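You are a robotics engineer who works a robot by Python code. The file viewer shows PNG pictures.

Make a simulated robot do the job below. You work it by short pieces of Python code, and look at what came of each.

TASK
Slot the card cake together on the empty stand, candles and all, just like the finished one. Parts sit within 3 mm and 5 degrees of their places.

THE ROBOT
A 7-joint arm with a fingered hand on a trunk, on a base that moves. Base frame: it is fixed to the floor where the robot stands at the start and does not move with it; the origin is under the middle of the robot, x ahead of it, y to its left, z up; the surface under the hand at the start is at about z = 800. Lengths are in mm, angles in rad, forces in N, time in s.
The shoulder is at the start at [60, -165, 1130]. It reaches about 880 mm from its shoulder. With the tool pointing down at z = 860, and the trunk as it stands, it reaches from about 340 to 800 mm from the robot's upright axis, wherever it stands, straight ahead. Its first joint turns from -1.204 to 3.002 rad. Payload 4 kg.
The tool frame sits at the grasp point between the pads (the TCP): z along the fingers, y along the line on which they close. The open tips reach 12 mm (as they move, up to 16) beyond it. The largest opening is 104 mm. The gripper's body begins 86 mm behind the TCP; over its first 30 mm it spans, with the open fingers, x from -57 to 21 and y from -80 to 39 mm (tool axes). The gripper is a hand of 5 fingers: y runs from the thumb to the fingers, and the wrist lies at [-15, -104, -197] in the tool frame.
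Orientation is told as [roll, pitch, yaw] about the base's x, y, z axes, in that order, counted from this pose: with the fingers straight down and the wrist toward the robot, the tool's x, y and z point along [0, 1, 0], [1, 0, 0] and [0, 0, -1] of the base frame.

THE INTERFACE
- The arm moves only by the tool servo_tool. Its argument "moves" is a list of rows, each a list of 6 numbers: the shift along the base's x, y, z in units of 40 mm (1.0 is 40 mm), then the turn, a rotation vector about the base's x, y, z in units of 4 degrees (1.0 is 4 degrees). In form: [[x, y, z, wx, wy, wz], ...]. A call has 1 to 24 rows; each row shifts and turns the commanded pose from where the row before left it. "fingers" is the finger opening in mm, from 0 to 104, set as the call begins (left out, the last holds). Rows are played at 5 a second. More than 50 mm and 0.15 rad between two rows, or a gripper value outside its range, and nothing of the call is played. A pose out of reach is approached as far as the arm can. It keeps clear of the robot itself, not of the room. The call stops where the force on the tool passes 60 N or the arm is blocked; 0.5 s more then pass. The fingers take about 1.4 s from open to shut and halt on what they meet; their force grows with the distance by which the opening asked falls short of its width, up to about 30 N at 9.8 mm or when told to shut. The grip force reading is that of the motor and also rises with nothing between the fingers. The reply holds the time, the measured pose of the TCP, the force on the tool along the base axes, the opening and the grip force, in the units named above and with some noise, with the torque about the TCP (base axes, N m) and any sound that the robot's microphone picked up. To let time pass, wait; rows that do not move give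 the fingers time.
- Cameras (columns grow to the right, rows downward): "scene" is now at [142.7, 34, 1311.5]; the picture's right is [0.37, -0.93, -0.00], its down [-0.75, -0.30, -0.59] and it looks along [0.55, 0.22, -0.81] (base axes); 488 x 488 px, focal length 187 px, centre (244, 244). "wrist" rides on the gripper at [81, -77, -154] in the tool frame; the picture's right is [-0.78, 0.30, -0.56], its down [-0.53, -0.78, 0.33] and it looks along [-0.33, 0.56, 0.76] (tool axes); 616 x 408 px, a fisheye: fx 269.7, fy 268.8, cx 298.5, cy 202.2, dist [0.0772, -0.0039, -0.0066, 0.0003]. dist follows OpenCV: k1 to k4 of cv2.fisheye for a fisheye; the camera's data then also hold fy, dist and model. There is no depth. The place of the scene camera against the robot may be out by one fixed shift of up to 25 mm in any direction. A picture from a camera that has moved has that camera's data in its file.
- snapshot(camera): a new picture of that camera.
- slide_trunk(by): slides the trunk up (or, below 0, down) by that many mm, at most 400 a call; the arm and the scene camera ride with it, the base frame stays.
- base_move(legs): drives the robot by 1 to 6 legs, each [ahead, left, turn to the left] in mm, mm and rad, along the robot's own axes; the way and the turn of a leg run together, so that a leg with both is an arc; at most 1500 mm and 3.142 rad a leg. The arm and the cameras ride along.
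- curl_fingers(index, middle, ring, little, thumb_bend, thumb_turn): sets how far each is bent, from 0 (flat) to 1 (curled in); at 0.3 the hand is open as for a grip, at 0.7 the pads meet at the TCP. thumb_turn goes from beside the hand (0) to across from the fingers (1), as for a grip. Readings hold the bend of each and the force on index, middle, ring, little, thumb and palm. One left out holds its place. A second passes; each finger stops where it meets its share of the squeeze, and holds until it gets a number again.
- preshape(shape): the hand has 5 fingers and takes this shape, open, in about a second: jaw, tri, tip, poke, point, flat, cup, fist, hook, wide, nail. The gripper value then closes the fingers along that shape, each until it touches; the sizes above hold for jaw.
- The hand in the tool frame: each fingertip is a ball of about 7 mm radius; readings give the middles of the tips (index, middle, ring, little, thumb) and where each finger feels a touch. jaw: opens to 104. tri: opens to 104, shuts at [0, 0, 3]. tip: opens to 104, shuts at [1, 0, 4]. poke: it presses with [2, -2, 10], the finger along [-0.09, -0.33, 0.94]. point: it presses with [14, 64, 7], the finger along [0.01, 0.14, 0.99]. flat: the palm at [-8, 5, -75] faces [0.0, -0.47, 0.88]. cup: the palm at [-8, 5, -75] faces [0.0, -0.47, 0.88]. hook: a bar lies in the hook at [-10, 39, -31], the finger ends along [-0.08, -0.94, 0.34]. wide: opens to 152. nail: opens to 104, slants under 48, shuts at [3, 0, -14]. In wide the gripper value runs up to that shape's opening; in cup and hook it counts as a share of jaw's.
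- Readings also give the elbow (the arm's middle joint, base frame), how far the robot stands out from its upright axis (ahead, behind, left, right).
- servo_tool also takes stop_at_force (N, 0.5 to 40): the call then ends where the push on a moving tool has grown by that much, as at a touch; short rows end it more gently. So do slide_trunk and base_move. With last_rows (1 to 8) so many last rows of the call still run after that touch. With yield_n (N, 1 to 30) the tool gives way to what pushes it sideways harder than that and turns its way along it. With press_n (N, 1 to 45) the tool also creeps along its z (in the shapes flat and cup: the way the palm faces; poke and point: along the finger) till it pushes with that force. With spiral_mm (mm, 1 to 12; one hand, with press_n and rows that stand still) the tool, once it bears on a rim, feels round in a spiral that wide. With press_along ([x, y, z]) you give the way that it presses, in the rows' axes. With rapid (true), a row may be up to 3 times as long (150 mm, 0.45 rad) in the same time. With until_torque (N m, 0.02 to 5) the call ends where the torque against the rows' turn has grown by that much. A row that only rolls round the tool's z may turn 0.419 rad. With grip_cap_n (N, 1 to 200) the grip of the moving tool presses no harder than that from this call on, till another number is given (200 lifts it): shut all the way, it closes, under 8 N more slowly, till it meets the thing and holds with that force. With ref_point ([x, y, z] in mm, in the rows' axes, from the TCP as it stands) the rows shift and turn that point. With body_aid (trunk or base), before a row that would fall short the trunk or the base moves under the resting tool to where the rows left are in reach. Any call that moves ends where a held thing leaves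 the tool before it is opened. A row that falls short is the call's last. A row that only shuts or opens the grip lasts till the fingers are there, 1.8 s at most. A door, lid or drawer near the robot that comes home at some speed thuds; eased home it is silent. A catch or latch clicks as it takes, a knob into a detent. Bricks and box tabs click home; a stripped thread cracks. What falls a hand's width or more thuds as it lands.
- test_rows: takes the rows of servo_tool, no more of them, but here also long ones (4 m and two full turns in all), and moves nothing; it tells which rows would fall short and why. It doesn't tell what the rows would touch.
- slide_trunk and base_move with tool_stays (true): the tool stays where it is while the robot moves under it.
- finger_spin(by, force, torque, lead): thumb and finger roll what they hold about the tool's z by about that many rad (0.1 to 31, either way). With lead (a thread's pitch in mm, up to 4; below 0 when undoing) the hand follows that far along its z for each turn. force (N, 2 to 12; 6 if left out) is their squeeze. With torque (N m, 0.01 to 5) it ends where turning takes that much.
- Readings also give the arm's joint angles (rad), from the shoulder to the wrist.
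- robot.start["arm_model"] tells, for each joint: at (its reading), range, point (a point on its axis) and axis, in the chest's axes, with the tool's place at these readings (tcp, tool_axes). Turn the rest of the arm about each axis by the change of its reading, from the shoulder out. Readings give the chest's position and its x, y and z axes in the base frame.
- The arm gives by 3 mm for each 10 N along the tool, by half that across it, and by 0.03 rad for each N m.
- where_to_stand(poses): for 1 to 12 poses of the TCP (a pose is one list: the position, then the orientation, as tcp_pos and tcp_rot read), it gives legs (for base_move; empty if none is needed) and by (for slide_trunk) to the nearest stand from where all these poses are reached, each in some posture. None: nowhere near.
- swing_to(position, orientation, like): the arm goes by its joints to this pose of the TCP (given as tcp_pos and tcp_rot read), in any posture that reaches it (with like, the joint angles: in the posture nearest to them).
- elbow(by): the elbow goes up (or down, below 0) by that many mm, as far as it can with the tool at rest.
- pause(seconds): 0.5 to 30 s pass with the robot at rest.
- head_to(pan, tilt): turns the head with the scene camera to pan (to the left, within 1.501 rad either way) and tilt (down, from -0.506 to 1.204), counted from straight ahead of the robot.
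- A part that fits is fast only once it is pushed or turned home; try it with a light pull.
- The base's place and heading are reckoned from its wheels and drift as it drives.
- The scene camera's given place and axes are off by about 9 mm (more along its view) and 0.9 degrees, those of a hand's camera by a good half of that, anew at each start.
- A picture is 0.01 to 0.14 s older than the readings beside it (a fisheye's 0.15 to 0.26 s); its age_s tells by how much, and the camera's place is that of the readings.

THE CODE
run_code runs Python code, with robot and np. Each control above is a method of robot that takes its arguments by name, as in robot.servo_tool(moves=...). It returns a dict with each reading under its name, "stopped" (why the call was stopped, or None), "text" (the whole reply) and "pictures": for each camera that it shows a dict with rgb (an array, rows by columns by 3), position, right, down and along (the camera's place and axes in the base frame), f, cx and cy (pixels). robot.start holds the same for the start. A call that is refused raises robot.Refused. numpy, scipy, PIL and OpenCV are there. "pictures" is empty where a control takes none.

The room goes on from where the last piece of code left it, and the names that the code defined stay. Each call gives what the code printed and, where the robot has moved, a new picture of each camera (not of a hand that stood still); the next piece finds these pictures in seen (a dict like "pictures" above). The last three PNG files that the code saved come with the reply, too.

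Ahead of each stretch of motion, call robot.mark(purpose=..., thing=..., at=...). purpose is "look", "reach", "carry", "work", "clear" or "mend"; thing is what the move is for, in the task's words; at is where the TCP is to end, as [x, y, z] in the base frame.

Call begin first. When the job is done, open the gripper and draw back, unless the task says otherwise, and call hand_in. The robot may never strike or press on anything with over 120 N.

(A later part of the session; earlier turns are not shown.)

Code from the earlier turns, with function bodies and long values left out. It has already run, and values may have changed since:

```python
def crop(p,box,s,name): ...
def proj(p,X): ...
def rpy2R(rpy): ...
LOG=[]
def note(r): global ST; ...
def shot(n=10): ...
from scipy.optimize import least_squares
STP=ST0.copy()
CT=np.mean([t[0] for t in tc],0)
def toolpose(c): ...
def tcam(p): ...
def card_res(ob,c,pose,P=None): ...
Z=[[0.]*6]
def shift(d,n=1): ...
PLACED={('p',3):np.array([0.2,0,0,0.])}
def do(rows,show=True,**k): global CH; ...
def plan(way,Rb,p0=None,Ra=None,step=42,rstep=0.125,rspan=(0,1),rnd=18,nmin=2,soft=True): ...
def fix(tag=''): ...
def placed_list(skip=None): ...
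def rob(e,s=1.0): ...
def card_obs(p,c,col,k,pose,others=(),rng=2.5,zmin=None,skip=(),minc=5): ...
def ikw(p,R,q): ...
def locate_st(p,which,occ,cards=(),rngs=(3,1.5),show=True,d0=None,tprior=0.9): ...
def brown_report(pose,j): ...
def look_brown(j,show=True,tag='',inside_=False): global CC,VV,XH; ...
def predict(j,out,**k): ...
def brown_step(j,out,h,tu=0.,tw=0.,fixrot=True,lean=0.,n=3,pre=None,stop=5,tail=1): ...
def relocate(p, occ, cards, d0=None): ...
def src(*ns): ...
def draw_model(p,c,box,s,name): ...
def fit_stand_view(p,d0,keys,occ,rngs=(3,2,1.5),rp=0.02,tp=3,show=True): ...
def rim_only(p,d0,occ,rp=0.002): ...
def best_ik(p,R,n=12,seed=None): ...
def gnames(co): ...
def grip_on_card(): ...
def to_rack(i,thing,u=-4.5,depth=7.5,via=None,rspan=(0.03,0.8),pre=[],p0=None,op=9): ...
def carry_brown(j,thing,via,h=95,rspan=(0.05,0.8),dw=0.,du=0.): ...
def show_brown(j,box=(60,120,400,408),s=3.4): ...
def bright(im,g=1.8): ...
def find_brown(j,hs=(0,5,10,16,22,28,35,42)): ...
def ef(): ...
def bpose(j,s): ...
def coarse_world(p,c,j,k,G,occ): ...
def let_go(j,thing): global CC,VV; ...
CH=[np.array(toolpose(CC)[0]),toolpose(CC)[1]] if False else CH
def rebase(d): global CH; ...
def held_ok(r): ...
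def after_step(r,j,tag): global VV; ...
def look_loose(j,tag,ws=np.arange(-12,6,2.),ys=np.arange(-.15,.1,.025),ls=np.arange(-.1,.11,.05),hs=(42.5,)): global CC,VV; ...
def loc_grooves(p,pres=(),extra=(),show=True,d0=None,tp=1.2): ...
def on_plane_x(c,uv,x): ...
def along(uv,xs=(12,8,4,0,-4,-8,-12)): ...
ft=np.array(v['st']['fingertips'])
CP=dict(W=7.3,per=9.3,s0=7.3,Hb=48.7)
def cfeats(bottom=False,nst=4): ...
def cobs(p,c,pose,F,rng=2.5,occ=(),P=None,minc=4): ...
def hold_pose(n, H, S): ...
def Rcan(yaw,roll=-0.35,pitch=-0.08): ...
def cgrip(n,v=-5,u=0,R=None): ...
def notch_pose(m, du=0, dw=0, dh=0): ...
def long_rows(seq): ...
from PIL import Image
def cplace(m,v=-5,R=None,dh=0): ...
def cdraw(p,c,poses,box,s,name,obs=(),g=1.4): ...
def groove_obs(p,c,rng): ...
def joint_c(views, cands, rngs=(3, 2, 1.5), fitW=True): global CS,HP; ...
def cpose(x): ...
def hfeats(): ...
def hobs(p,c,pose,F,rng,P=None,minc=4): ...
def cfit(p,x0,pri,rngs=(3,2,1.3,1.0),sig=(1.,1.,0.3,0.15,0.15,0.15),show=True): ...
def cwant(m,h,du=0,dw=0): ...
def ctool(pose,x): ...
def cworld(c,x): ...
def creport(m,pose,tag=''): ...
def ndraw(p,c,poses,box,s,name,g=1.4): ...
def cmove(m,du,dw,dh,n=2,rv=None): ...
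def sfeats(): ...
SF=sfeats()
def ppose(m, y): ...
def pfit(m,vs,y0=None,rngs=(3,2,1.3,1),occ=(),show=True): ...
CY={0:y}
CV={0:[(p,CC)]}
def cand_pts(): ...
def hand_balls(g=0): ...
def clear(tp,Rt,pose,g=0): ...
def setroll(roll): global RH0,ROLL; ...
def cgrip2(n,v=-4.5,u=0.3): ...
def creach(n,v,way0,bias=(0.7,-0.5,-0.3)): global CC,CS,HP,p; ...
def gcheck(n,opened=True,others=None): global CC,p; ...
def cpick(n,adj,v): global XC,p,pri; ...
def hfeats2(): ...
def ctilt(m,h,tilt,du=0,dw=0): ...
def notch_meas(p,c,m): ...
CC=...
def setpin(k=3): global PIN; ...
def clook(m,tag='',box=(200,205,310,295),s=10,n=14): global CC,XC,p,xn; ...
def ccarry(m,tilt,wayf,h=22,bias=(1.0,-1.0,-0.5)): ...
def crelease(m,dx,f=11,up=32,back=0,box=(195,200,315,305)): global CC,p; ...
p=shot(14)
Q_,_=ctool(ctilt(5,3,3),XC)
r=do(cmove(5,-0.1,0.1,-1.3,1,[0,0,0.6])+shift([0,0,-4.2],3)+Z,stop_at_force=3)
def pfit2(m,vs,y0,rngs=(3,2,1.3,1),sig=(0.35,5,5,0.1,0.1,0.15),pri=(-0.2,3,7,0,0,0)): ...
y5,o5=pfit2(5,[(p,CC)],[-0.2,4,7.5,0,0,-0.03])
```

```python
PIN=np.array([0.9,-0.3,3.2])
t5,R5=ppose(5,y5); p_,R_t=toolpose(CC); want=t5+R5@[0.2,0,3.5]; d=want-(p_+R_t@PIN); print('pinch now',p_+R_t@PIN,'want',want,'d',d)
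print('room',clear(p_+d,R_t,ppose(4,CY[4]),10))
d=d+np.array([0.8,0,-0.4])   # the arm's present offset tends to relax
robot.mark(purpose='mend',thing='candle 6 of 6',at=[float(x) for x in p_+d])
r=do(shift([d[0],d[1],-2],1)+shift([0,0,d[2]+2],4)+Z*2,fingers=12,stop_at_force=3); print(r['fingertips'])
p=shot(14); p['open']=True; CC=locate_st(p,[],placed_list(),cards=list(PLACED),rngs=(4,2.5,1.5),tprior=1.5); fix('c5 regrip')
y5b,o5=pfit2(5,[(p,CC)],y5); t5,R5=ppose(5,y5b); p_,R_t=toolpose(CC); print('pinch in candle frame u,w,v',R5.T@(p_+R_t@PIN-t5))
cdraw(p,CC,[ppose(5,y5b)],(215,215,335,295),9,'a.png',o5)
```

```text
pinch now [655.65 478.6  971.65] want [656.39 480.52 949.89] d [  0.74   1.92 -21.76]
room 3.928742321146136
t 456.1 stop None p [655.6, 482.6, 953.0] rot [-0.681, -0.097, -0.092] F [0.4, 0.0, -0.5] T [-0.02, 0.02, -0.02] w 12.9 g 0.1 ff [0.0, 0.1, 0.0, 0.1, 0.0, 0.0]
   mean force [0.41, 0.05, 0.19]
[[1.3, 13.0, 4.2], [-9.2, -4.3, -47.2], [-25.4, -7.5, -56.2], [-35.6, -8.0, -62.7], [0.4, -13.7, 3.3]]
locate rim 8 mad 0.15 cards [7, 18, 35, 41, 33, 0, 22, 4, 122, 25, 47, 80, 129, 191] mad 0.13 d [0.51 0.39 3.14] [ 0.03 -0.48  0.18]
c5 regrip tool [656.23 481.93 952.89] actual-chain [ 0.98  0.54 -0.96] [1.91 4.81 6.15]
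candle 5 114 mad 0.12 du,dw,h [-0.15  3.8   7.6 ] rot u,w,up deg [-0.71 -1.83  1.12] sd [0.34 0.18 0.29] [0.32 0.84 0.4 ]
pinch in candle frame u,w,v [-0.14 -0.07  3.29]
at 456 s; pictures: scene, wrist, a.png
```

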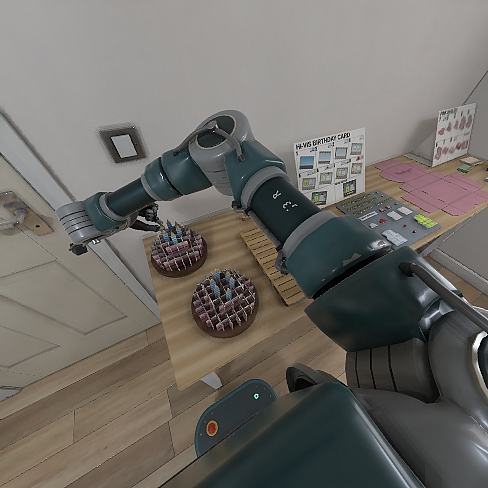

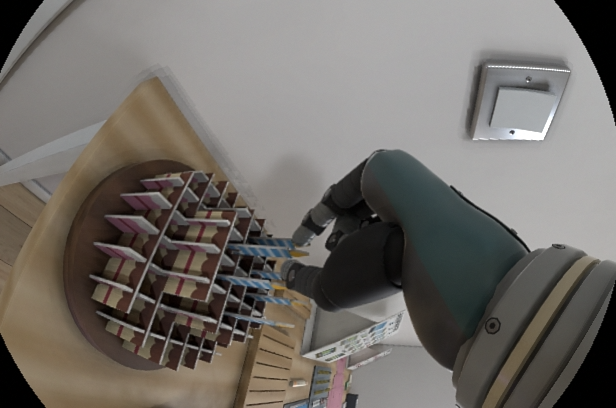

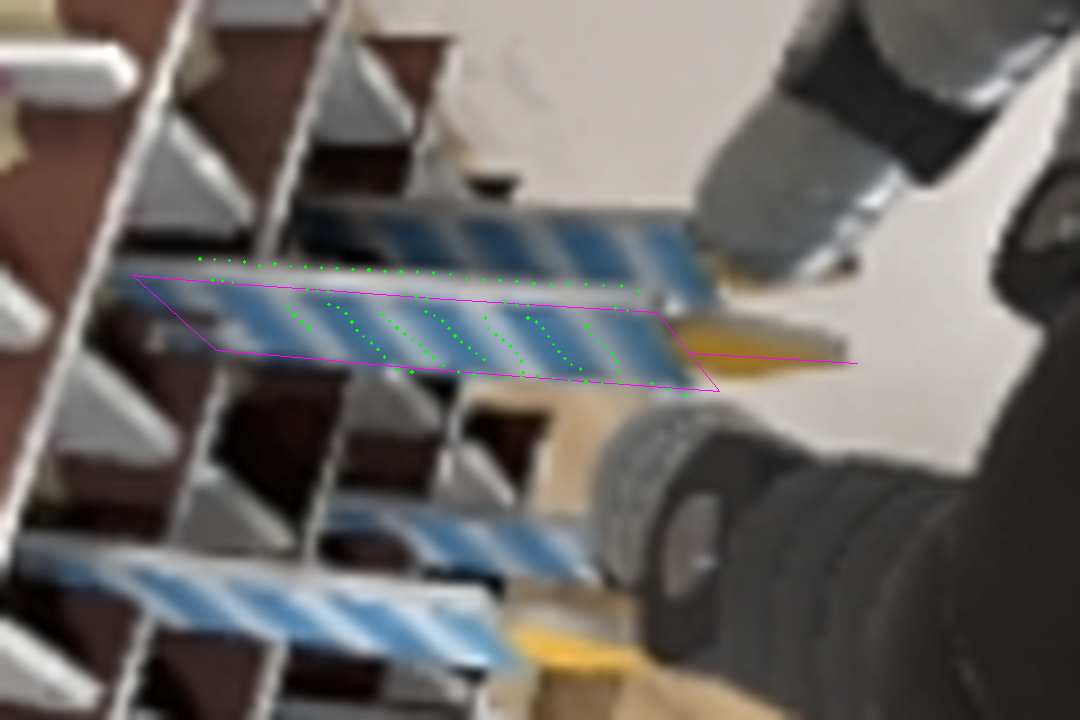

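```python
r=do(shift([0,-0.6,0],1)+Z*4,fingers=0,grip_cap_n=7); print(r['fingertips'],r['touch'])
pri=np.array([0.4,3.2,0,0,0,0]); XC=np.array([0.4,3.2,0,np.radians(-3.3),np.radians(-1.5),np.radians(-5.5)])
clook(5,'c5 regripped',box=(205,205,325,305),s=9)
```

```text
t 458.0 stop None p [655.6, 482.4, 952.3] rot [-0.681, -0.097, -0.092] F [0.3, -0.3, 0.0] T [-0.02, 0.02, -0.01] w 0.0 g 6.8 ff [7.0, 0.0, 0.0, 0.0, 6.9, 0.0]
   mean force [0.0, -0.21, -0.03]
[[1.1, 4.7, 3.6], [-8.6, -2.8, -56.8], [-24.0, -6.1, -63.8], [-36.3, -8.2, -69.2], [-1.3, -7.0, 1.8]] [[1.4, 0.4, 4.2], None, None, None, [1.8, -2.2, 3.0]]
locate rim 8 mad 0.10 cards [7, 18, 35, 42, 34, 0, 22, 4, 127, 24, 47, 78, 136, 191] mad 0.13 d [0.72 0.14 2.83] [ 0.36  0.87 -0.62]
c5 regripped tool [656.04 481.7  952.82] actual-chain [ 0.79  0.91 -1.02] [1.89 4.49 6.3 ]
PIN [ 0.76 -0.81  3.12]
cfit 98 mad 0.11 u,v,w [0.69 3.31 0.07] rot(u,w,up) deg [-5.78 -1.64 -6.87] sd [0.56 0.34 0.25] [0.43 0.84 0.4 ] [('w2', 0.06), ('w3', 0.09), ('w4', 0.02), ('b1', -0.09), ('b2', -0.25), ('b3', -0.17), ('side1', 0.04), ('side-1', 0.02), ('sideW', -0.03), ('w1', 0.06)]
candle bottom du,dw,h [ 0.33 -1.3   7.72] top du,dw [0.15 2.2 ] rot about u,w,up (deg) [3.91 0.22 0.93]
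at 458 s; pictures: scene, wrist, a.png, b.png
```

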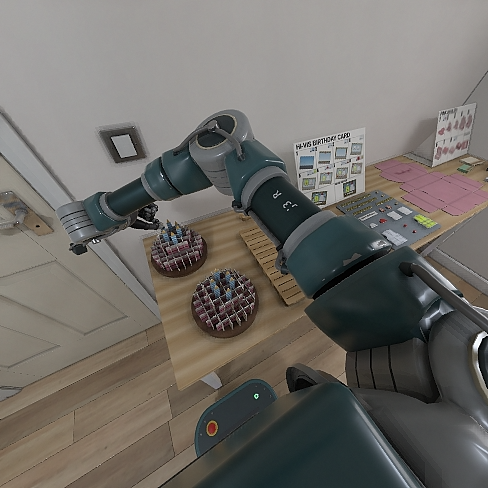

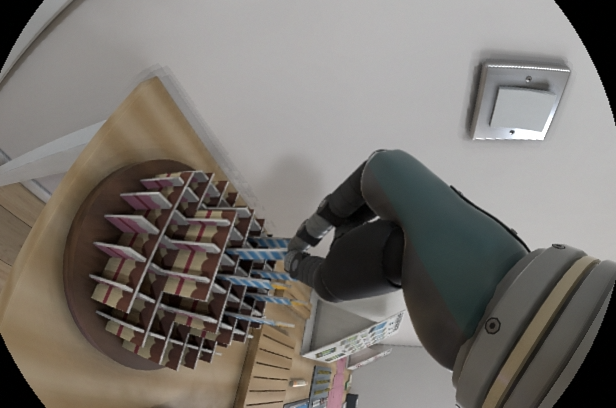

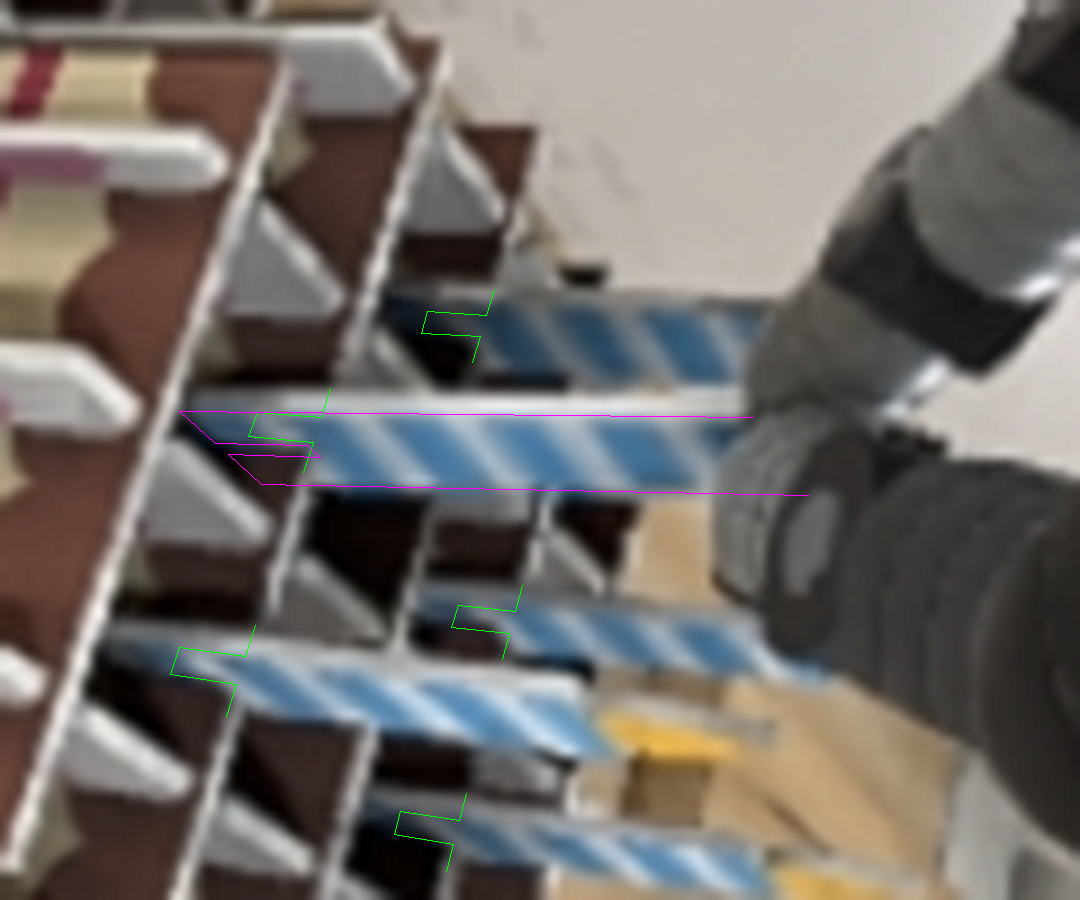

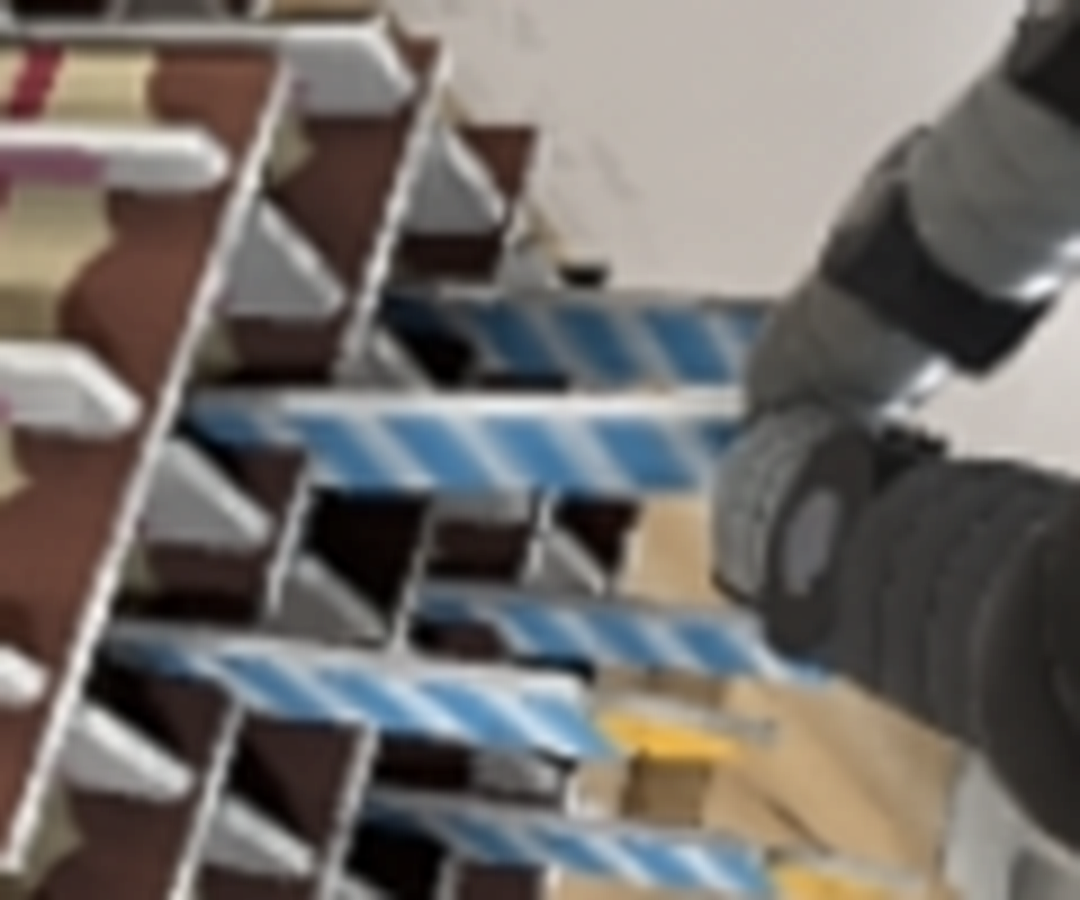

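```python
for tl in (1,2,3): print(tl,[round(float(clear(*ctool(ctilt(5,0,tl,-0.2,0),XC),ppose(4,CY[4]),g)),1) for g in (0,4,7)])
r=do(cmove(5,-0.3,0.6,-0.5,2,[-1.4,0,-0.8])+shift([0,0,-7.2],4)+Z,stop_at_force=3); print(r['fingertips'],r['touch'])
clook(5,'c5 h0',box=(205,205,325,305),s=9)
print('thumb room',[clear(*toolpose(CC),ppose(4,CY[4]),g) for g in (0,4,7)])
```

```text
1 [2.9, 1.6, 0.5]
2 [3.7, 2.4, 1.3]
3 [4.5, 3.2, 2.1]
t 459.6 stop None p [653.6, 481.9, 944.8] rot [-0.68, -0.126, -0.102] F [-0.9, 0.4, 1.1] T [-0.01, 0.03, -0.01] w 0.0 g 7.7 ff [6.9, 0.1, 0.1, 0.0, 6.9, 0.0]
[[1.1, 4.7, 3.6], [-9.0, -2.4, -58.8], [-25.5, -5.0, -65.0], [-35.8, -5.6, -69.6], [-1.3, -7.0, 1.8]] [[0.9, -0.1, 4.9], None, None, None, [0.8, -1.7, 3.1]]
locate rim 8 mad 0.18 cards [7, 19, 34, 41, 33, 0, 21, 4, 120, 24, 42, 75, 120, 190] mad 0.16 d [0.61 0.53 4.29] [ 0.94 -1.03  0.13]
c5 h0 tool [654.43 480.48 944.98] actual-chain [-0.03  0.   -1.26] [-0.74  3.89  9.73]
PIN [ 0.79 -0.84  3.37]
cfit 88 mad 0.10 u,v,w [1.04 3.69 0.18] rot(u,w,up) deg [-3.64 -0.87 -5.05] sd [0.56 0.38 0.25] [0.47 0.94 0.41] [('w2', 0.27), ('w3', 0.06), ('b1', -0.13), ('b2', -0.2), ('b3', -0.17), ('side1', 0.09), ('side-1', 0.0), ('sideW', -0.02), ('w1', -0.01)]
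candle bottom du,dw,h [-2.33  0.41 -0.84] top du,dw [-1.66  0.73] rot about u,w,up (deg) [ 0.35 -0.75 -1.49]
thumb room [np.float64(2.5906246915645506), np.float64(1.2628744977400634), np.float64(0.22184332149871278)]
at 460 s; pictures: scene, wrist, a.png, b.png
```

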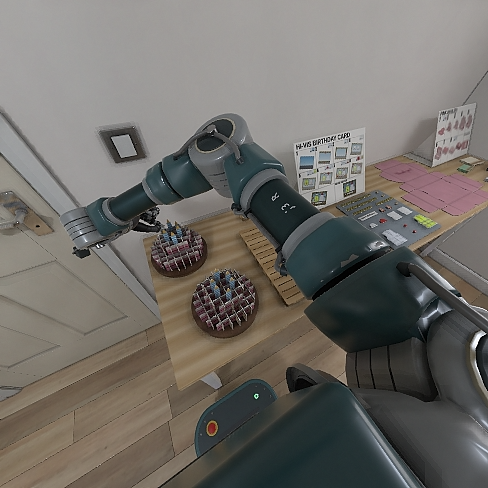

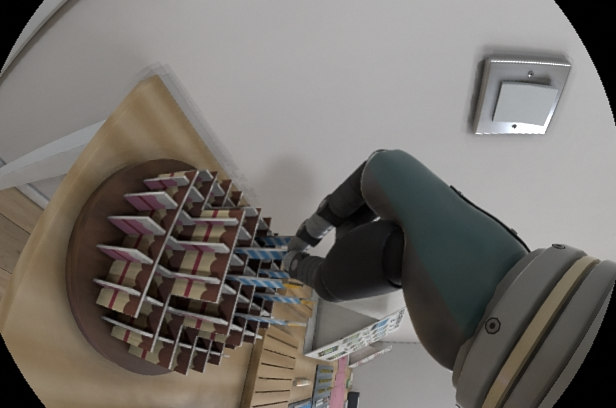

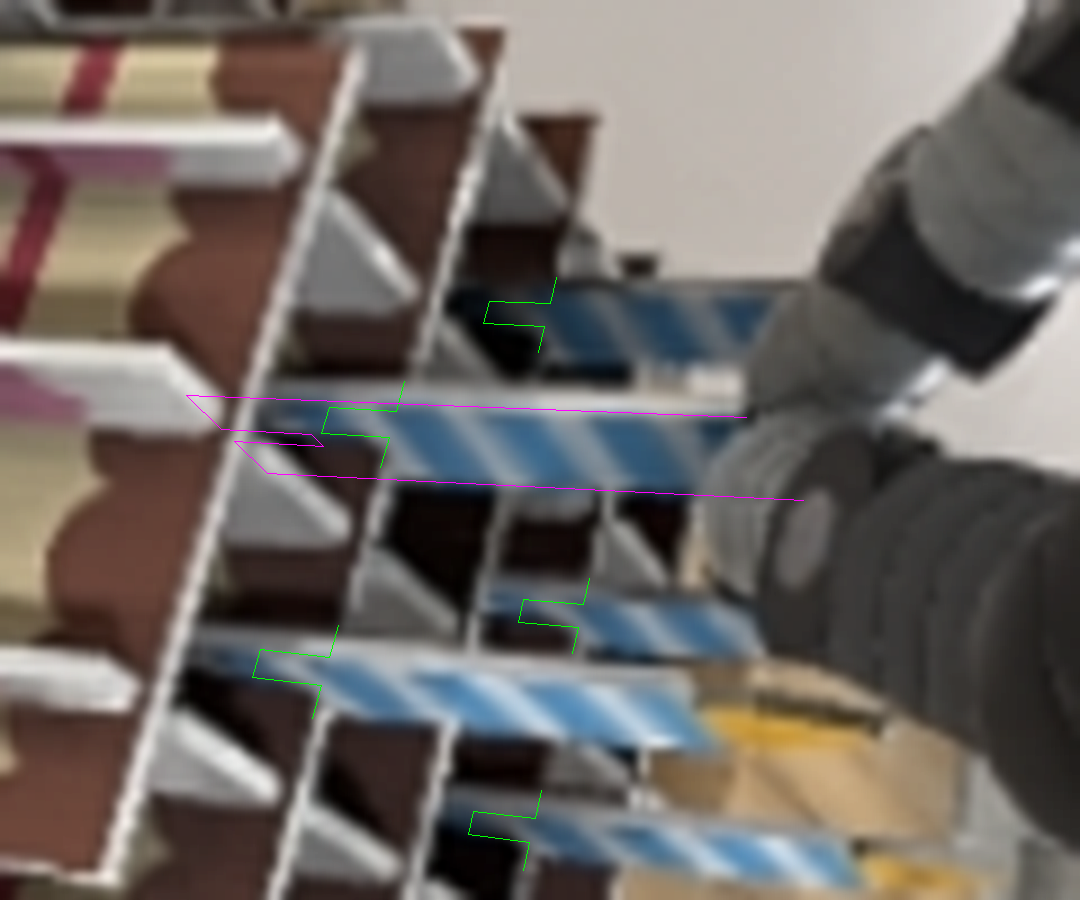

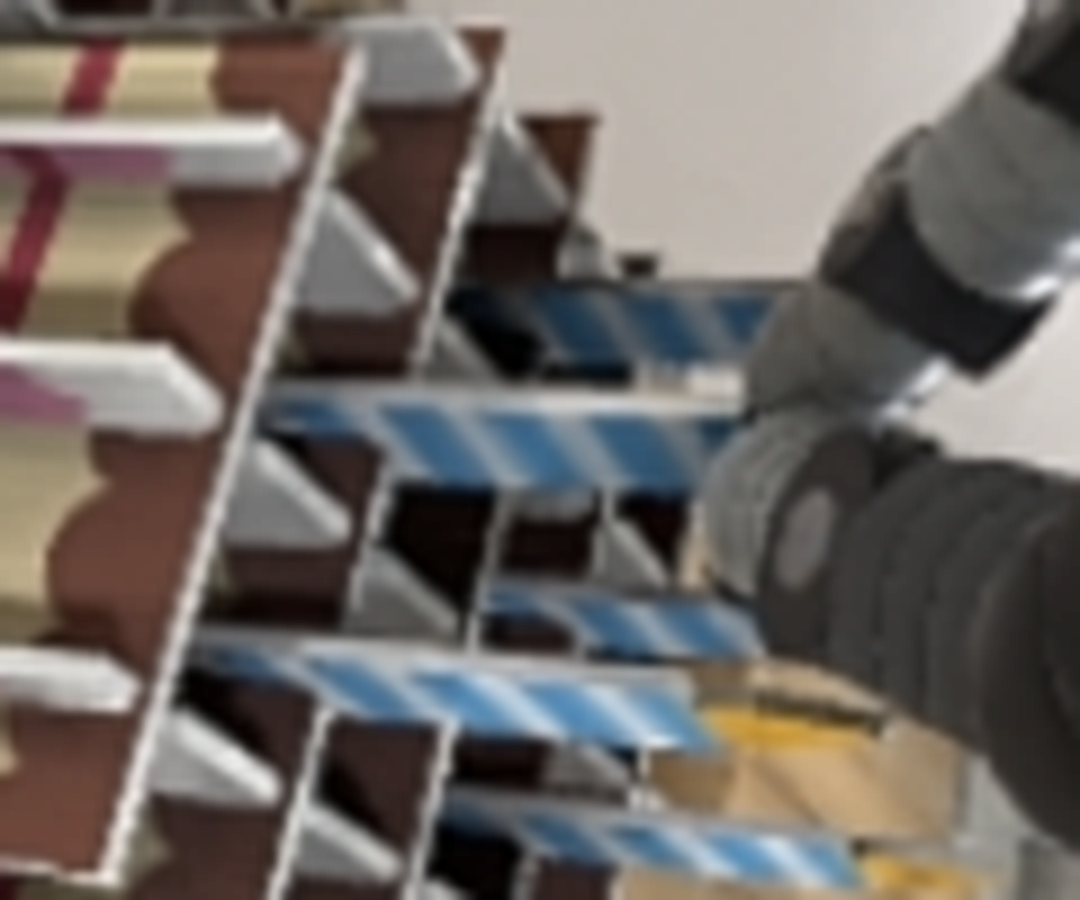

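```python
robot.mark(purpose='clear',thing='candle 6 of 6',at=[float(x) for x in CH[0]+[0,0,30]])
r=do(Z*3,fingers=7.5); print(r['fingertips'],r['touch'])
p=shot(14); p['open']=True; CC=locate_st(p,[],placed_list(),cards=list(PLACED),rngs=(4,2.5,1.5),tprior=1.5); fix('c5 opened')
y5,o5=pfit(5,[(p,CC)],[-0.2,0,0,0,0,0]); y4,o4=pfit(4,[(p,CC)],CY[4])
p_,R_t=toolpose(CC); t5,R5=ppose(5,y5); ft=np.array(r['fingertips']); print('tips in candle frame',[R5.T@(p_+R_t@ft[k]-t5) for k in (0,4)])
cdraw(p,CC,[ppose(5,y5),ppose(4,y4)],(215,215,335,305),9,'a.png',o5+o4); bright(crop(p,(215,215,335,305),9,'b.png'),1.4).save('b.png')
```

```text
t 461.7 stop None p [653.6, 481.9, 944.7] rot [-0.68, -0.126, -0.102] F [-0.9, -0.9, 0.3] T [-0.01, 0.03, 0.01] w 8.6 g 0.1 ff [0.1, 0.0, 0.0, 0.1, 0.0, 0.0]
   mean force [-0.03, -0.01, 0.28]
Traceback (most recent call last):
  File "code242", line 2, in <module>
    r=do(Z*3,fingers=7.5); print(r['fingertips'],r['touch'])
                                                 ~^^^^^^^^^
KeyError: 'touch'
at 462 s; pictures: scene, wrist
```

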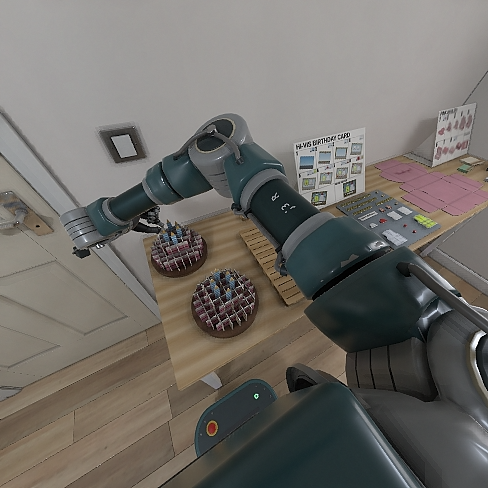

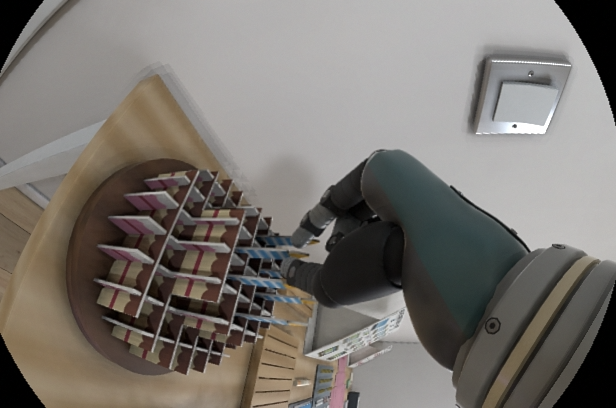

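```python
p=shot(14); p['open']=True; CC=locate_st(p,[],placed_list(),cards=list(PLACED),rngs=(4,2.5,1.5),tprior=1.5); fix('c5 opened')
y5,o5=pfit(5,[(p,CC)],[-0.2,0,0,0,0,0]); y4,o4=pfit(4,[(p,CC)],CY[4])
p_,R_t=toolpose(CC); t5,R5=ppose(5,y5); ft=np.array(ST['fingertips']); print('tips in candle frame',[R5.T@(p_+R_t@ft[k]-t5) for k in (0,4)])
cdraw(p,CC,[ppose(5,y5),ppose(4,y4)],(215,215,335,305),9,'a.png',o5+o4); bright(crop(p,(215,215,335,305),9,'b.png'),1.4).save('b.png')
```

```text
locate rim 8 mad 0.13 cards [7, 18, 34, 41, 33, 0, 21, 4, 119, 19, 37, 78, 119, 190] mad 0.15 d [0.3  0.74 4.57] [ 0.73 -0.99 -0.38]
c5 opened tool [654.28 480.53 944.39] actual-chain [-0.18  0.06 -1.85] [-0.75  4.43  9.91]
candle 5 104 mad 0.13 du,dw,h [-0.11 -0.09  0.11] rot u,w,up deg [-1.53 -3.66 -0.05] sd [0.32 0.16 0.3 ] [0.38 0.98 0.45]
candle 4 108 mad 0.12 du,dw,h [ 0.01 -0.07  0.06] rot u,w,up deg [-1.3  -2.22 -0.07] sd [0.33 0.13 0.32] [0.28 1.07 0.4 ]
tips in candle frame [array([-3.87, 13.47,  2.2 ]), array([-2.91, -9.69,  0.79])]
at 462 s; pictures: a.png, b.png
```

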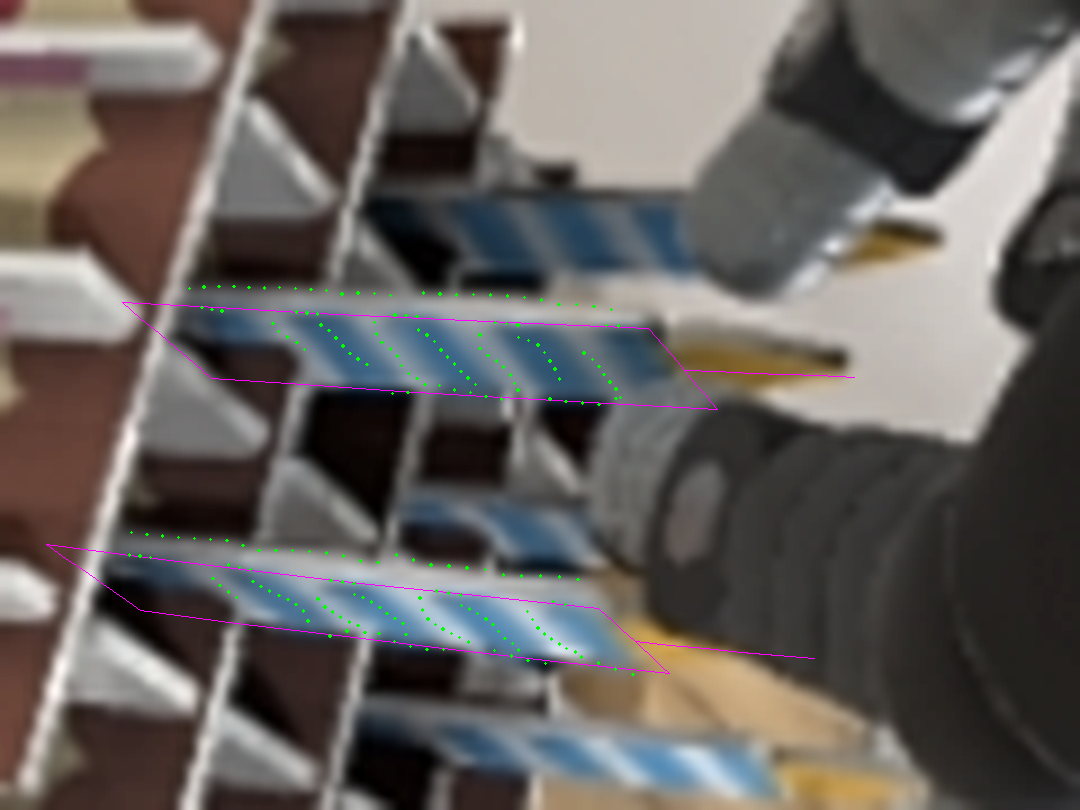

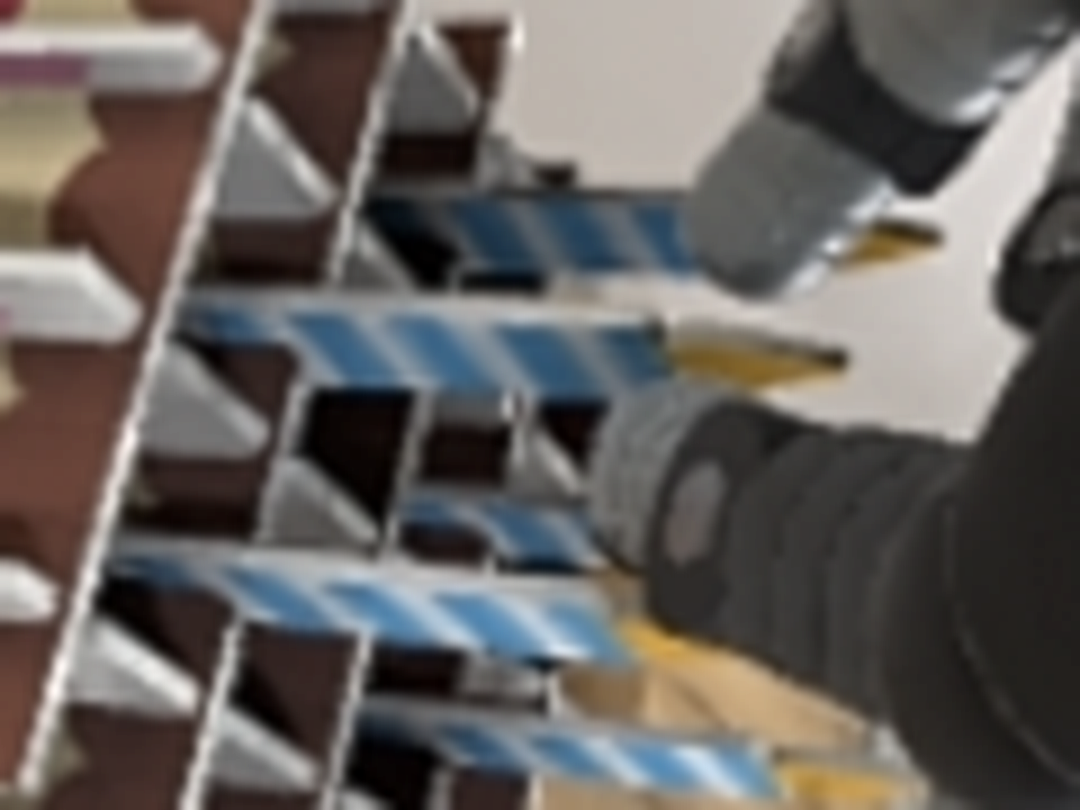

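```python
r=do(shift([-0.4,0,5],1)+shift([-0.4,0,27],3)+Z); print(r['fingertips'])
p=shot(14); p['open']=True; CC=locate_st(p,[],placed_list(),cards=list(PLACED),rngs=(4,2.5,1.5),tprior=1.5); fix('c5 clear')
CY[5],o5=pfit(5,[(p,CC)],[-0.2,0,0,0,0,0]); CV[5]=[(p,CC)]; y4,o4=pfit(4,[(p,CC)],CY[4]); CV[4].append((p,CC))
cdraw(p,CC,[ppose(j,CY[j]) for j in range(6)],(185,220,305,335),9,'a.png',o5+o4)
TC=tcam(p); X=np.array([ppose(j,CY[j])[0] for j in range(6)]+[[STP[0]+a,STP[1]+b,860] for a,b in ((85,0),(-85,0),(0,85),(0,-85))])
for P_,rot in (([520,380,1020],[-0.5,-0.1,-0.1]),([520,400,1020],[-0.35,-0.1,-0.1]),([510,380,1020],[-0.35,-0.2,-0.2]),([520,370,1010],[-0.4,-0.15,-0.3])):
    R_=rpy2R(rot); uv=proj(TC,(X-P_)@R_); print(P_,rot,np.round(uv).astype(int).tolist(),np.round(np.array(P_)+R_@CT))
```

```text
t 463.1 stop None p [653.5, 481.0, 976.7] rot [-0.68, -0.126, -0.102] F [0.3, 0.1, 0.2] T [0.04, 0.03, 0.0] w 8.6 g 0.1 ff [0.1, 0.1, 0.0, 0.0, 0.0, 0.0]
[[1.3, 10.6, 4.0], [-8.7, -2.9, -46.8], [-25.0, -7.0, -55.5], [-35.6, -7.5, -61.7], [0.4, -12.6, 3.8]]
locate rim 8 mad 0.14 cards [10, 23, 38, 46, 39, 0, 22, 5, 131, 37, 60, 105, 140, 202] mad 0.13 d [0.01 1.19 4.36] [ 0.51 -0.44 -0.44]
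c5 clear tool [654.51 479.79 977.44] actual-chain [ 0.85 -0.69 -0.79] [ 0.44  4.01 11.43]
candle 5 110 mad 0.11 du,dw,h [-0.09 -0.18 -0.11] rot u,w,up deg [-0.39 -1.41 -0.51] sd [0.32 0.17 0.36] [0.3  0.84 0.46]
candle 4 109 mad 0.15 du,dw,h [-0.01 -0.06  0.03] rot u,w,up deg [-0.27 -1.32 -0.11] sd [0.33 0.13 0.44] [0.29 1.1  0.41]
[520, 380, 1020] [-0.5, -0.1, -0.1] [[216, 121], [224, 108], [191, 119], [220, 79], [186, 85], [197, 72], [189, 79], [118, 182], [102, 64], [205, 169]] [ 449.  533. 1108.]
[520, 400, 1020] [-0.35, -0.1, -0.1] [[232, 147], [239, 134], [208, 148], [232, 107], [201, 117], [209, 104], [206, 109], [148, 210], [124, 104], [228, 191]] [ 445.  537. 1128.]
[510, 380, 1020] [-0.35, -0.2, -0.2] [[201, 133], [207, 119], [176, 135], [198, 93], [166, 104], [174, 91], [171, 100], [121, 209], [85, 102], [202, 182]] [ 439.  526. 1119.]
[520, 370, 1010] [-0.4, -0.15, -0.3] [[191, 118], [197, 102], [162, 123], [186, 72], [150, 88], [158, 70], [156, 77], [105, 205], [59, 86], [193, 167]] [ 471.  526. 1107.]
at 463 s; pictures: scene, wrist, a.png
```

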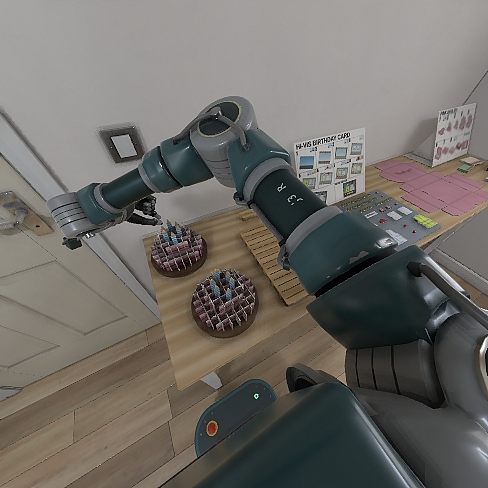

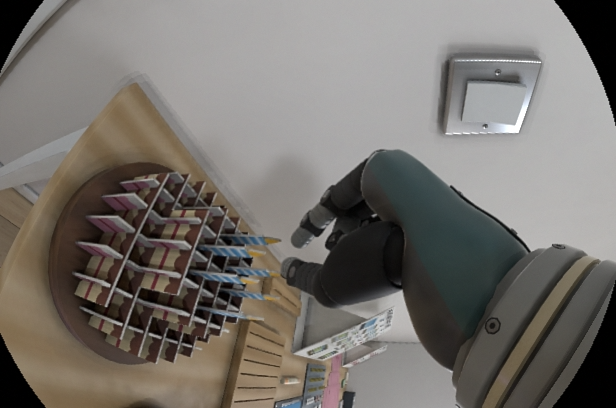

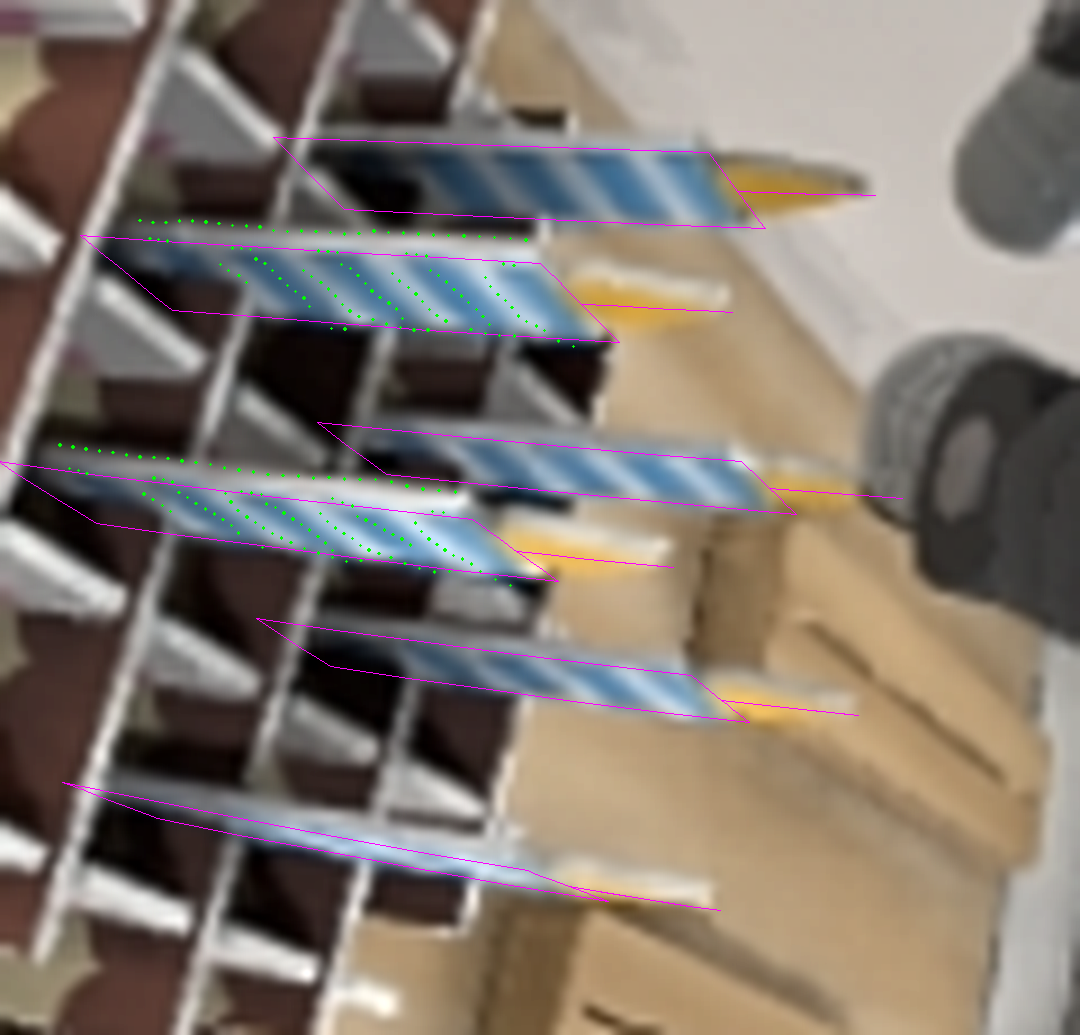

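```python
PF=np.array([520,385,1030.]); RF=rpy2R([-0.45,-0.12,-0.1])
robot.mark(purpose='clear',thing='card cake',at=[float(x) for x in PF])
rows=plan([CH[0]+[-8,0,42],PF],RF,rspan=(0.2,1))+Z*2
tr=robot.test_rows(moves=rows)['text']; print(len(rows),tr[:30])
if tr.startswith('every'):
    r=do(rows,fingers=104,grip_cap_n=200)
    p=shot(20); p['open']=True
    Image.fromarray(p['rgb']).resize((1232,816),Image.LANCZOS).save('a.png')
    bright(crop(p,(70,20,290,240),5,'b.png'),1.3).save('b.png')
```

```text
11 every row is in reach
fingerti
t 465.4 stop None p [521.0, 385.0, 1028.2] rot [-0.45, -0.122, -0.097] F [0.2, -0.5, 0.6] T [-0.01, 0.0, 0.02] w 96.7 g 0.0 ff [0.0, 0.1, 0.0, 0.1, 0.0, 0.0]
   mean force [-0.25, -0.09, 0.12]
at 466 s; pictures: scene, wrist, a.png, b.png
```

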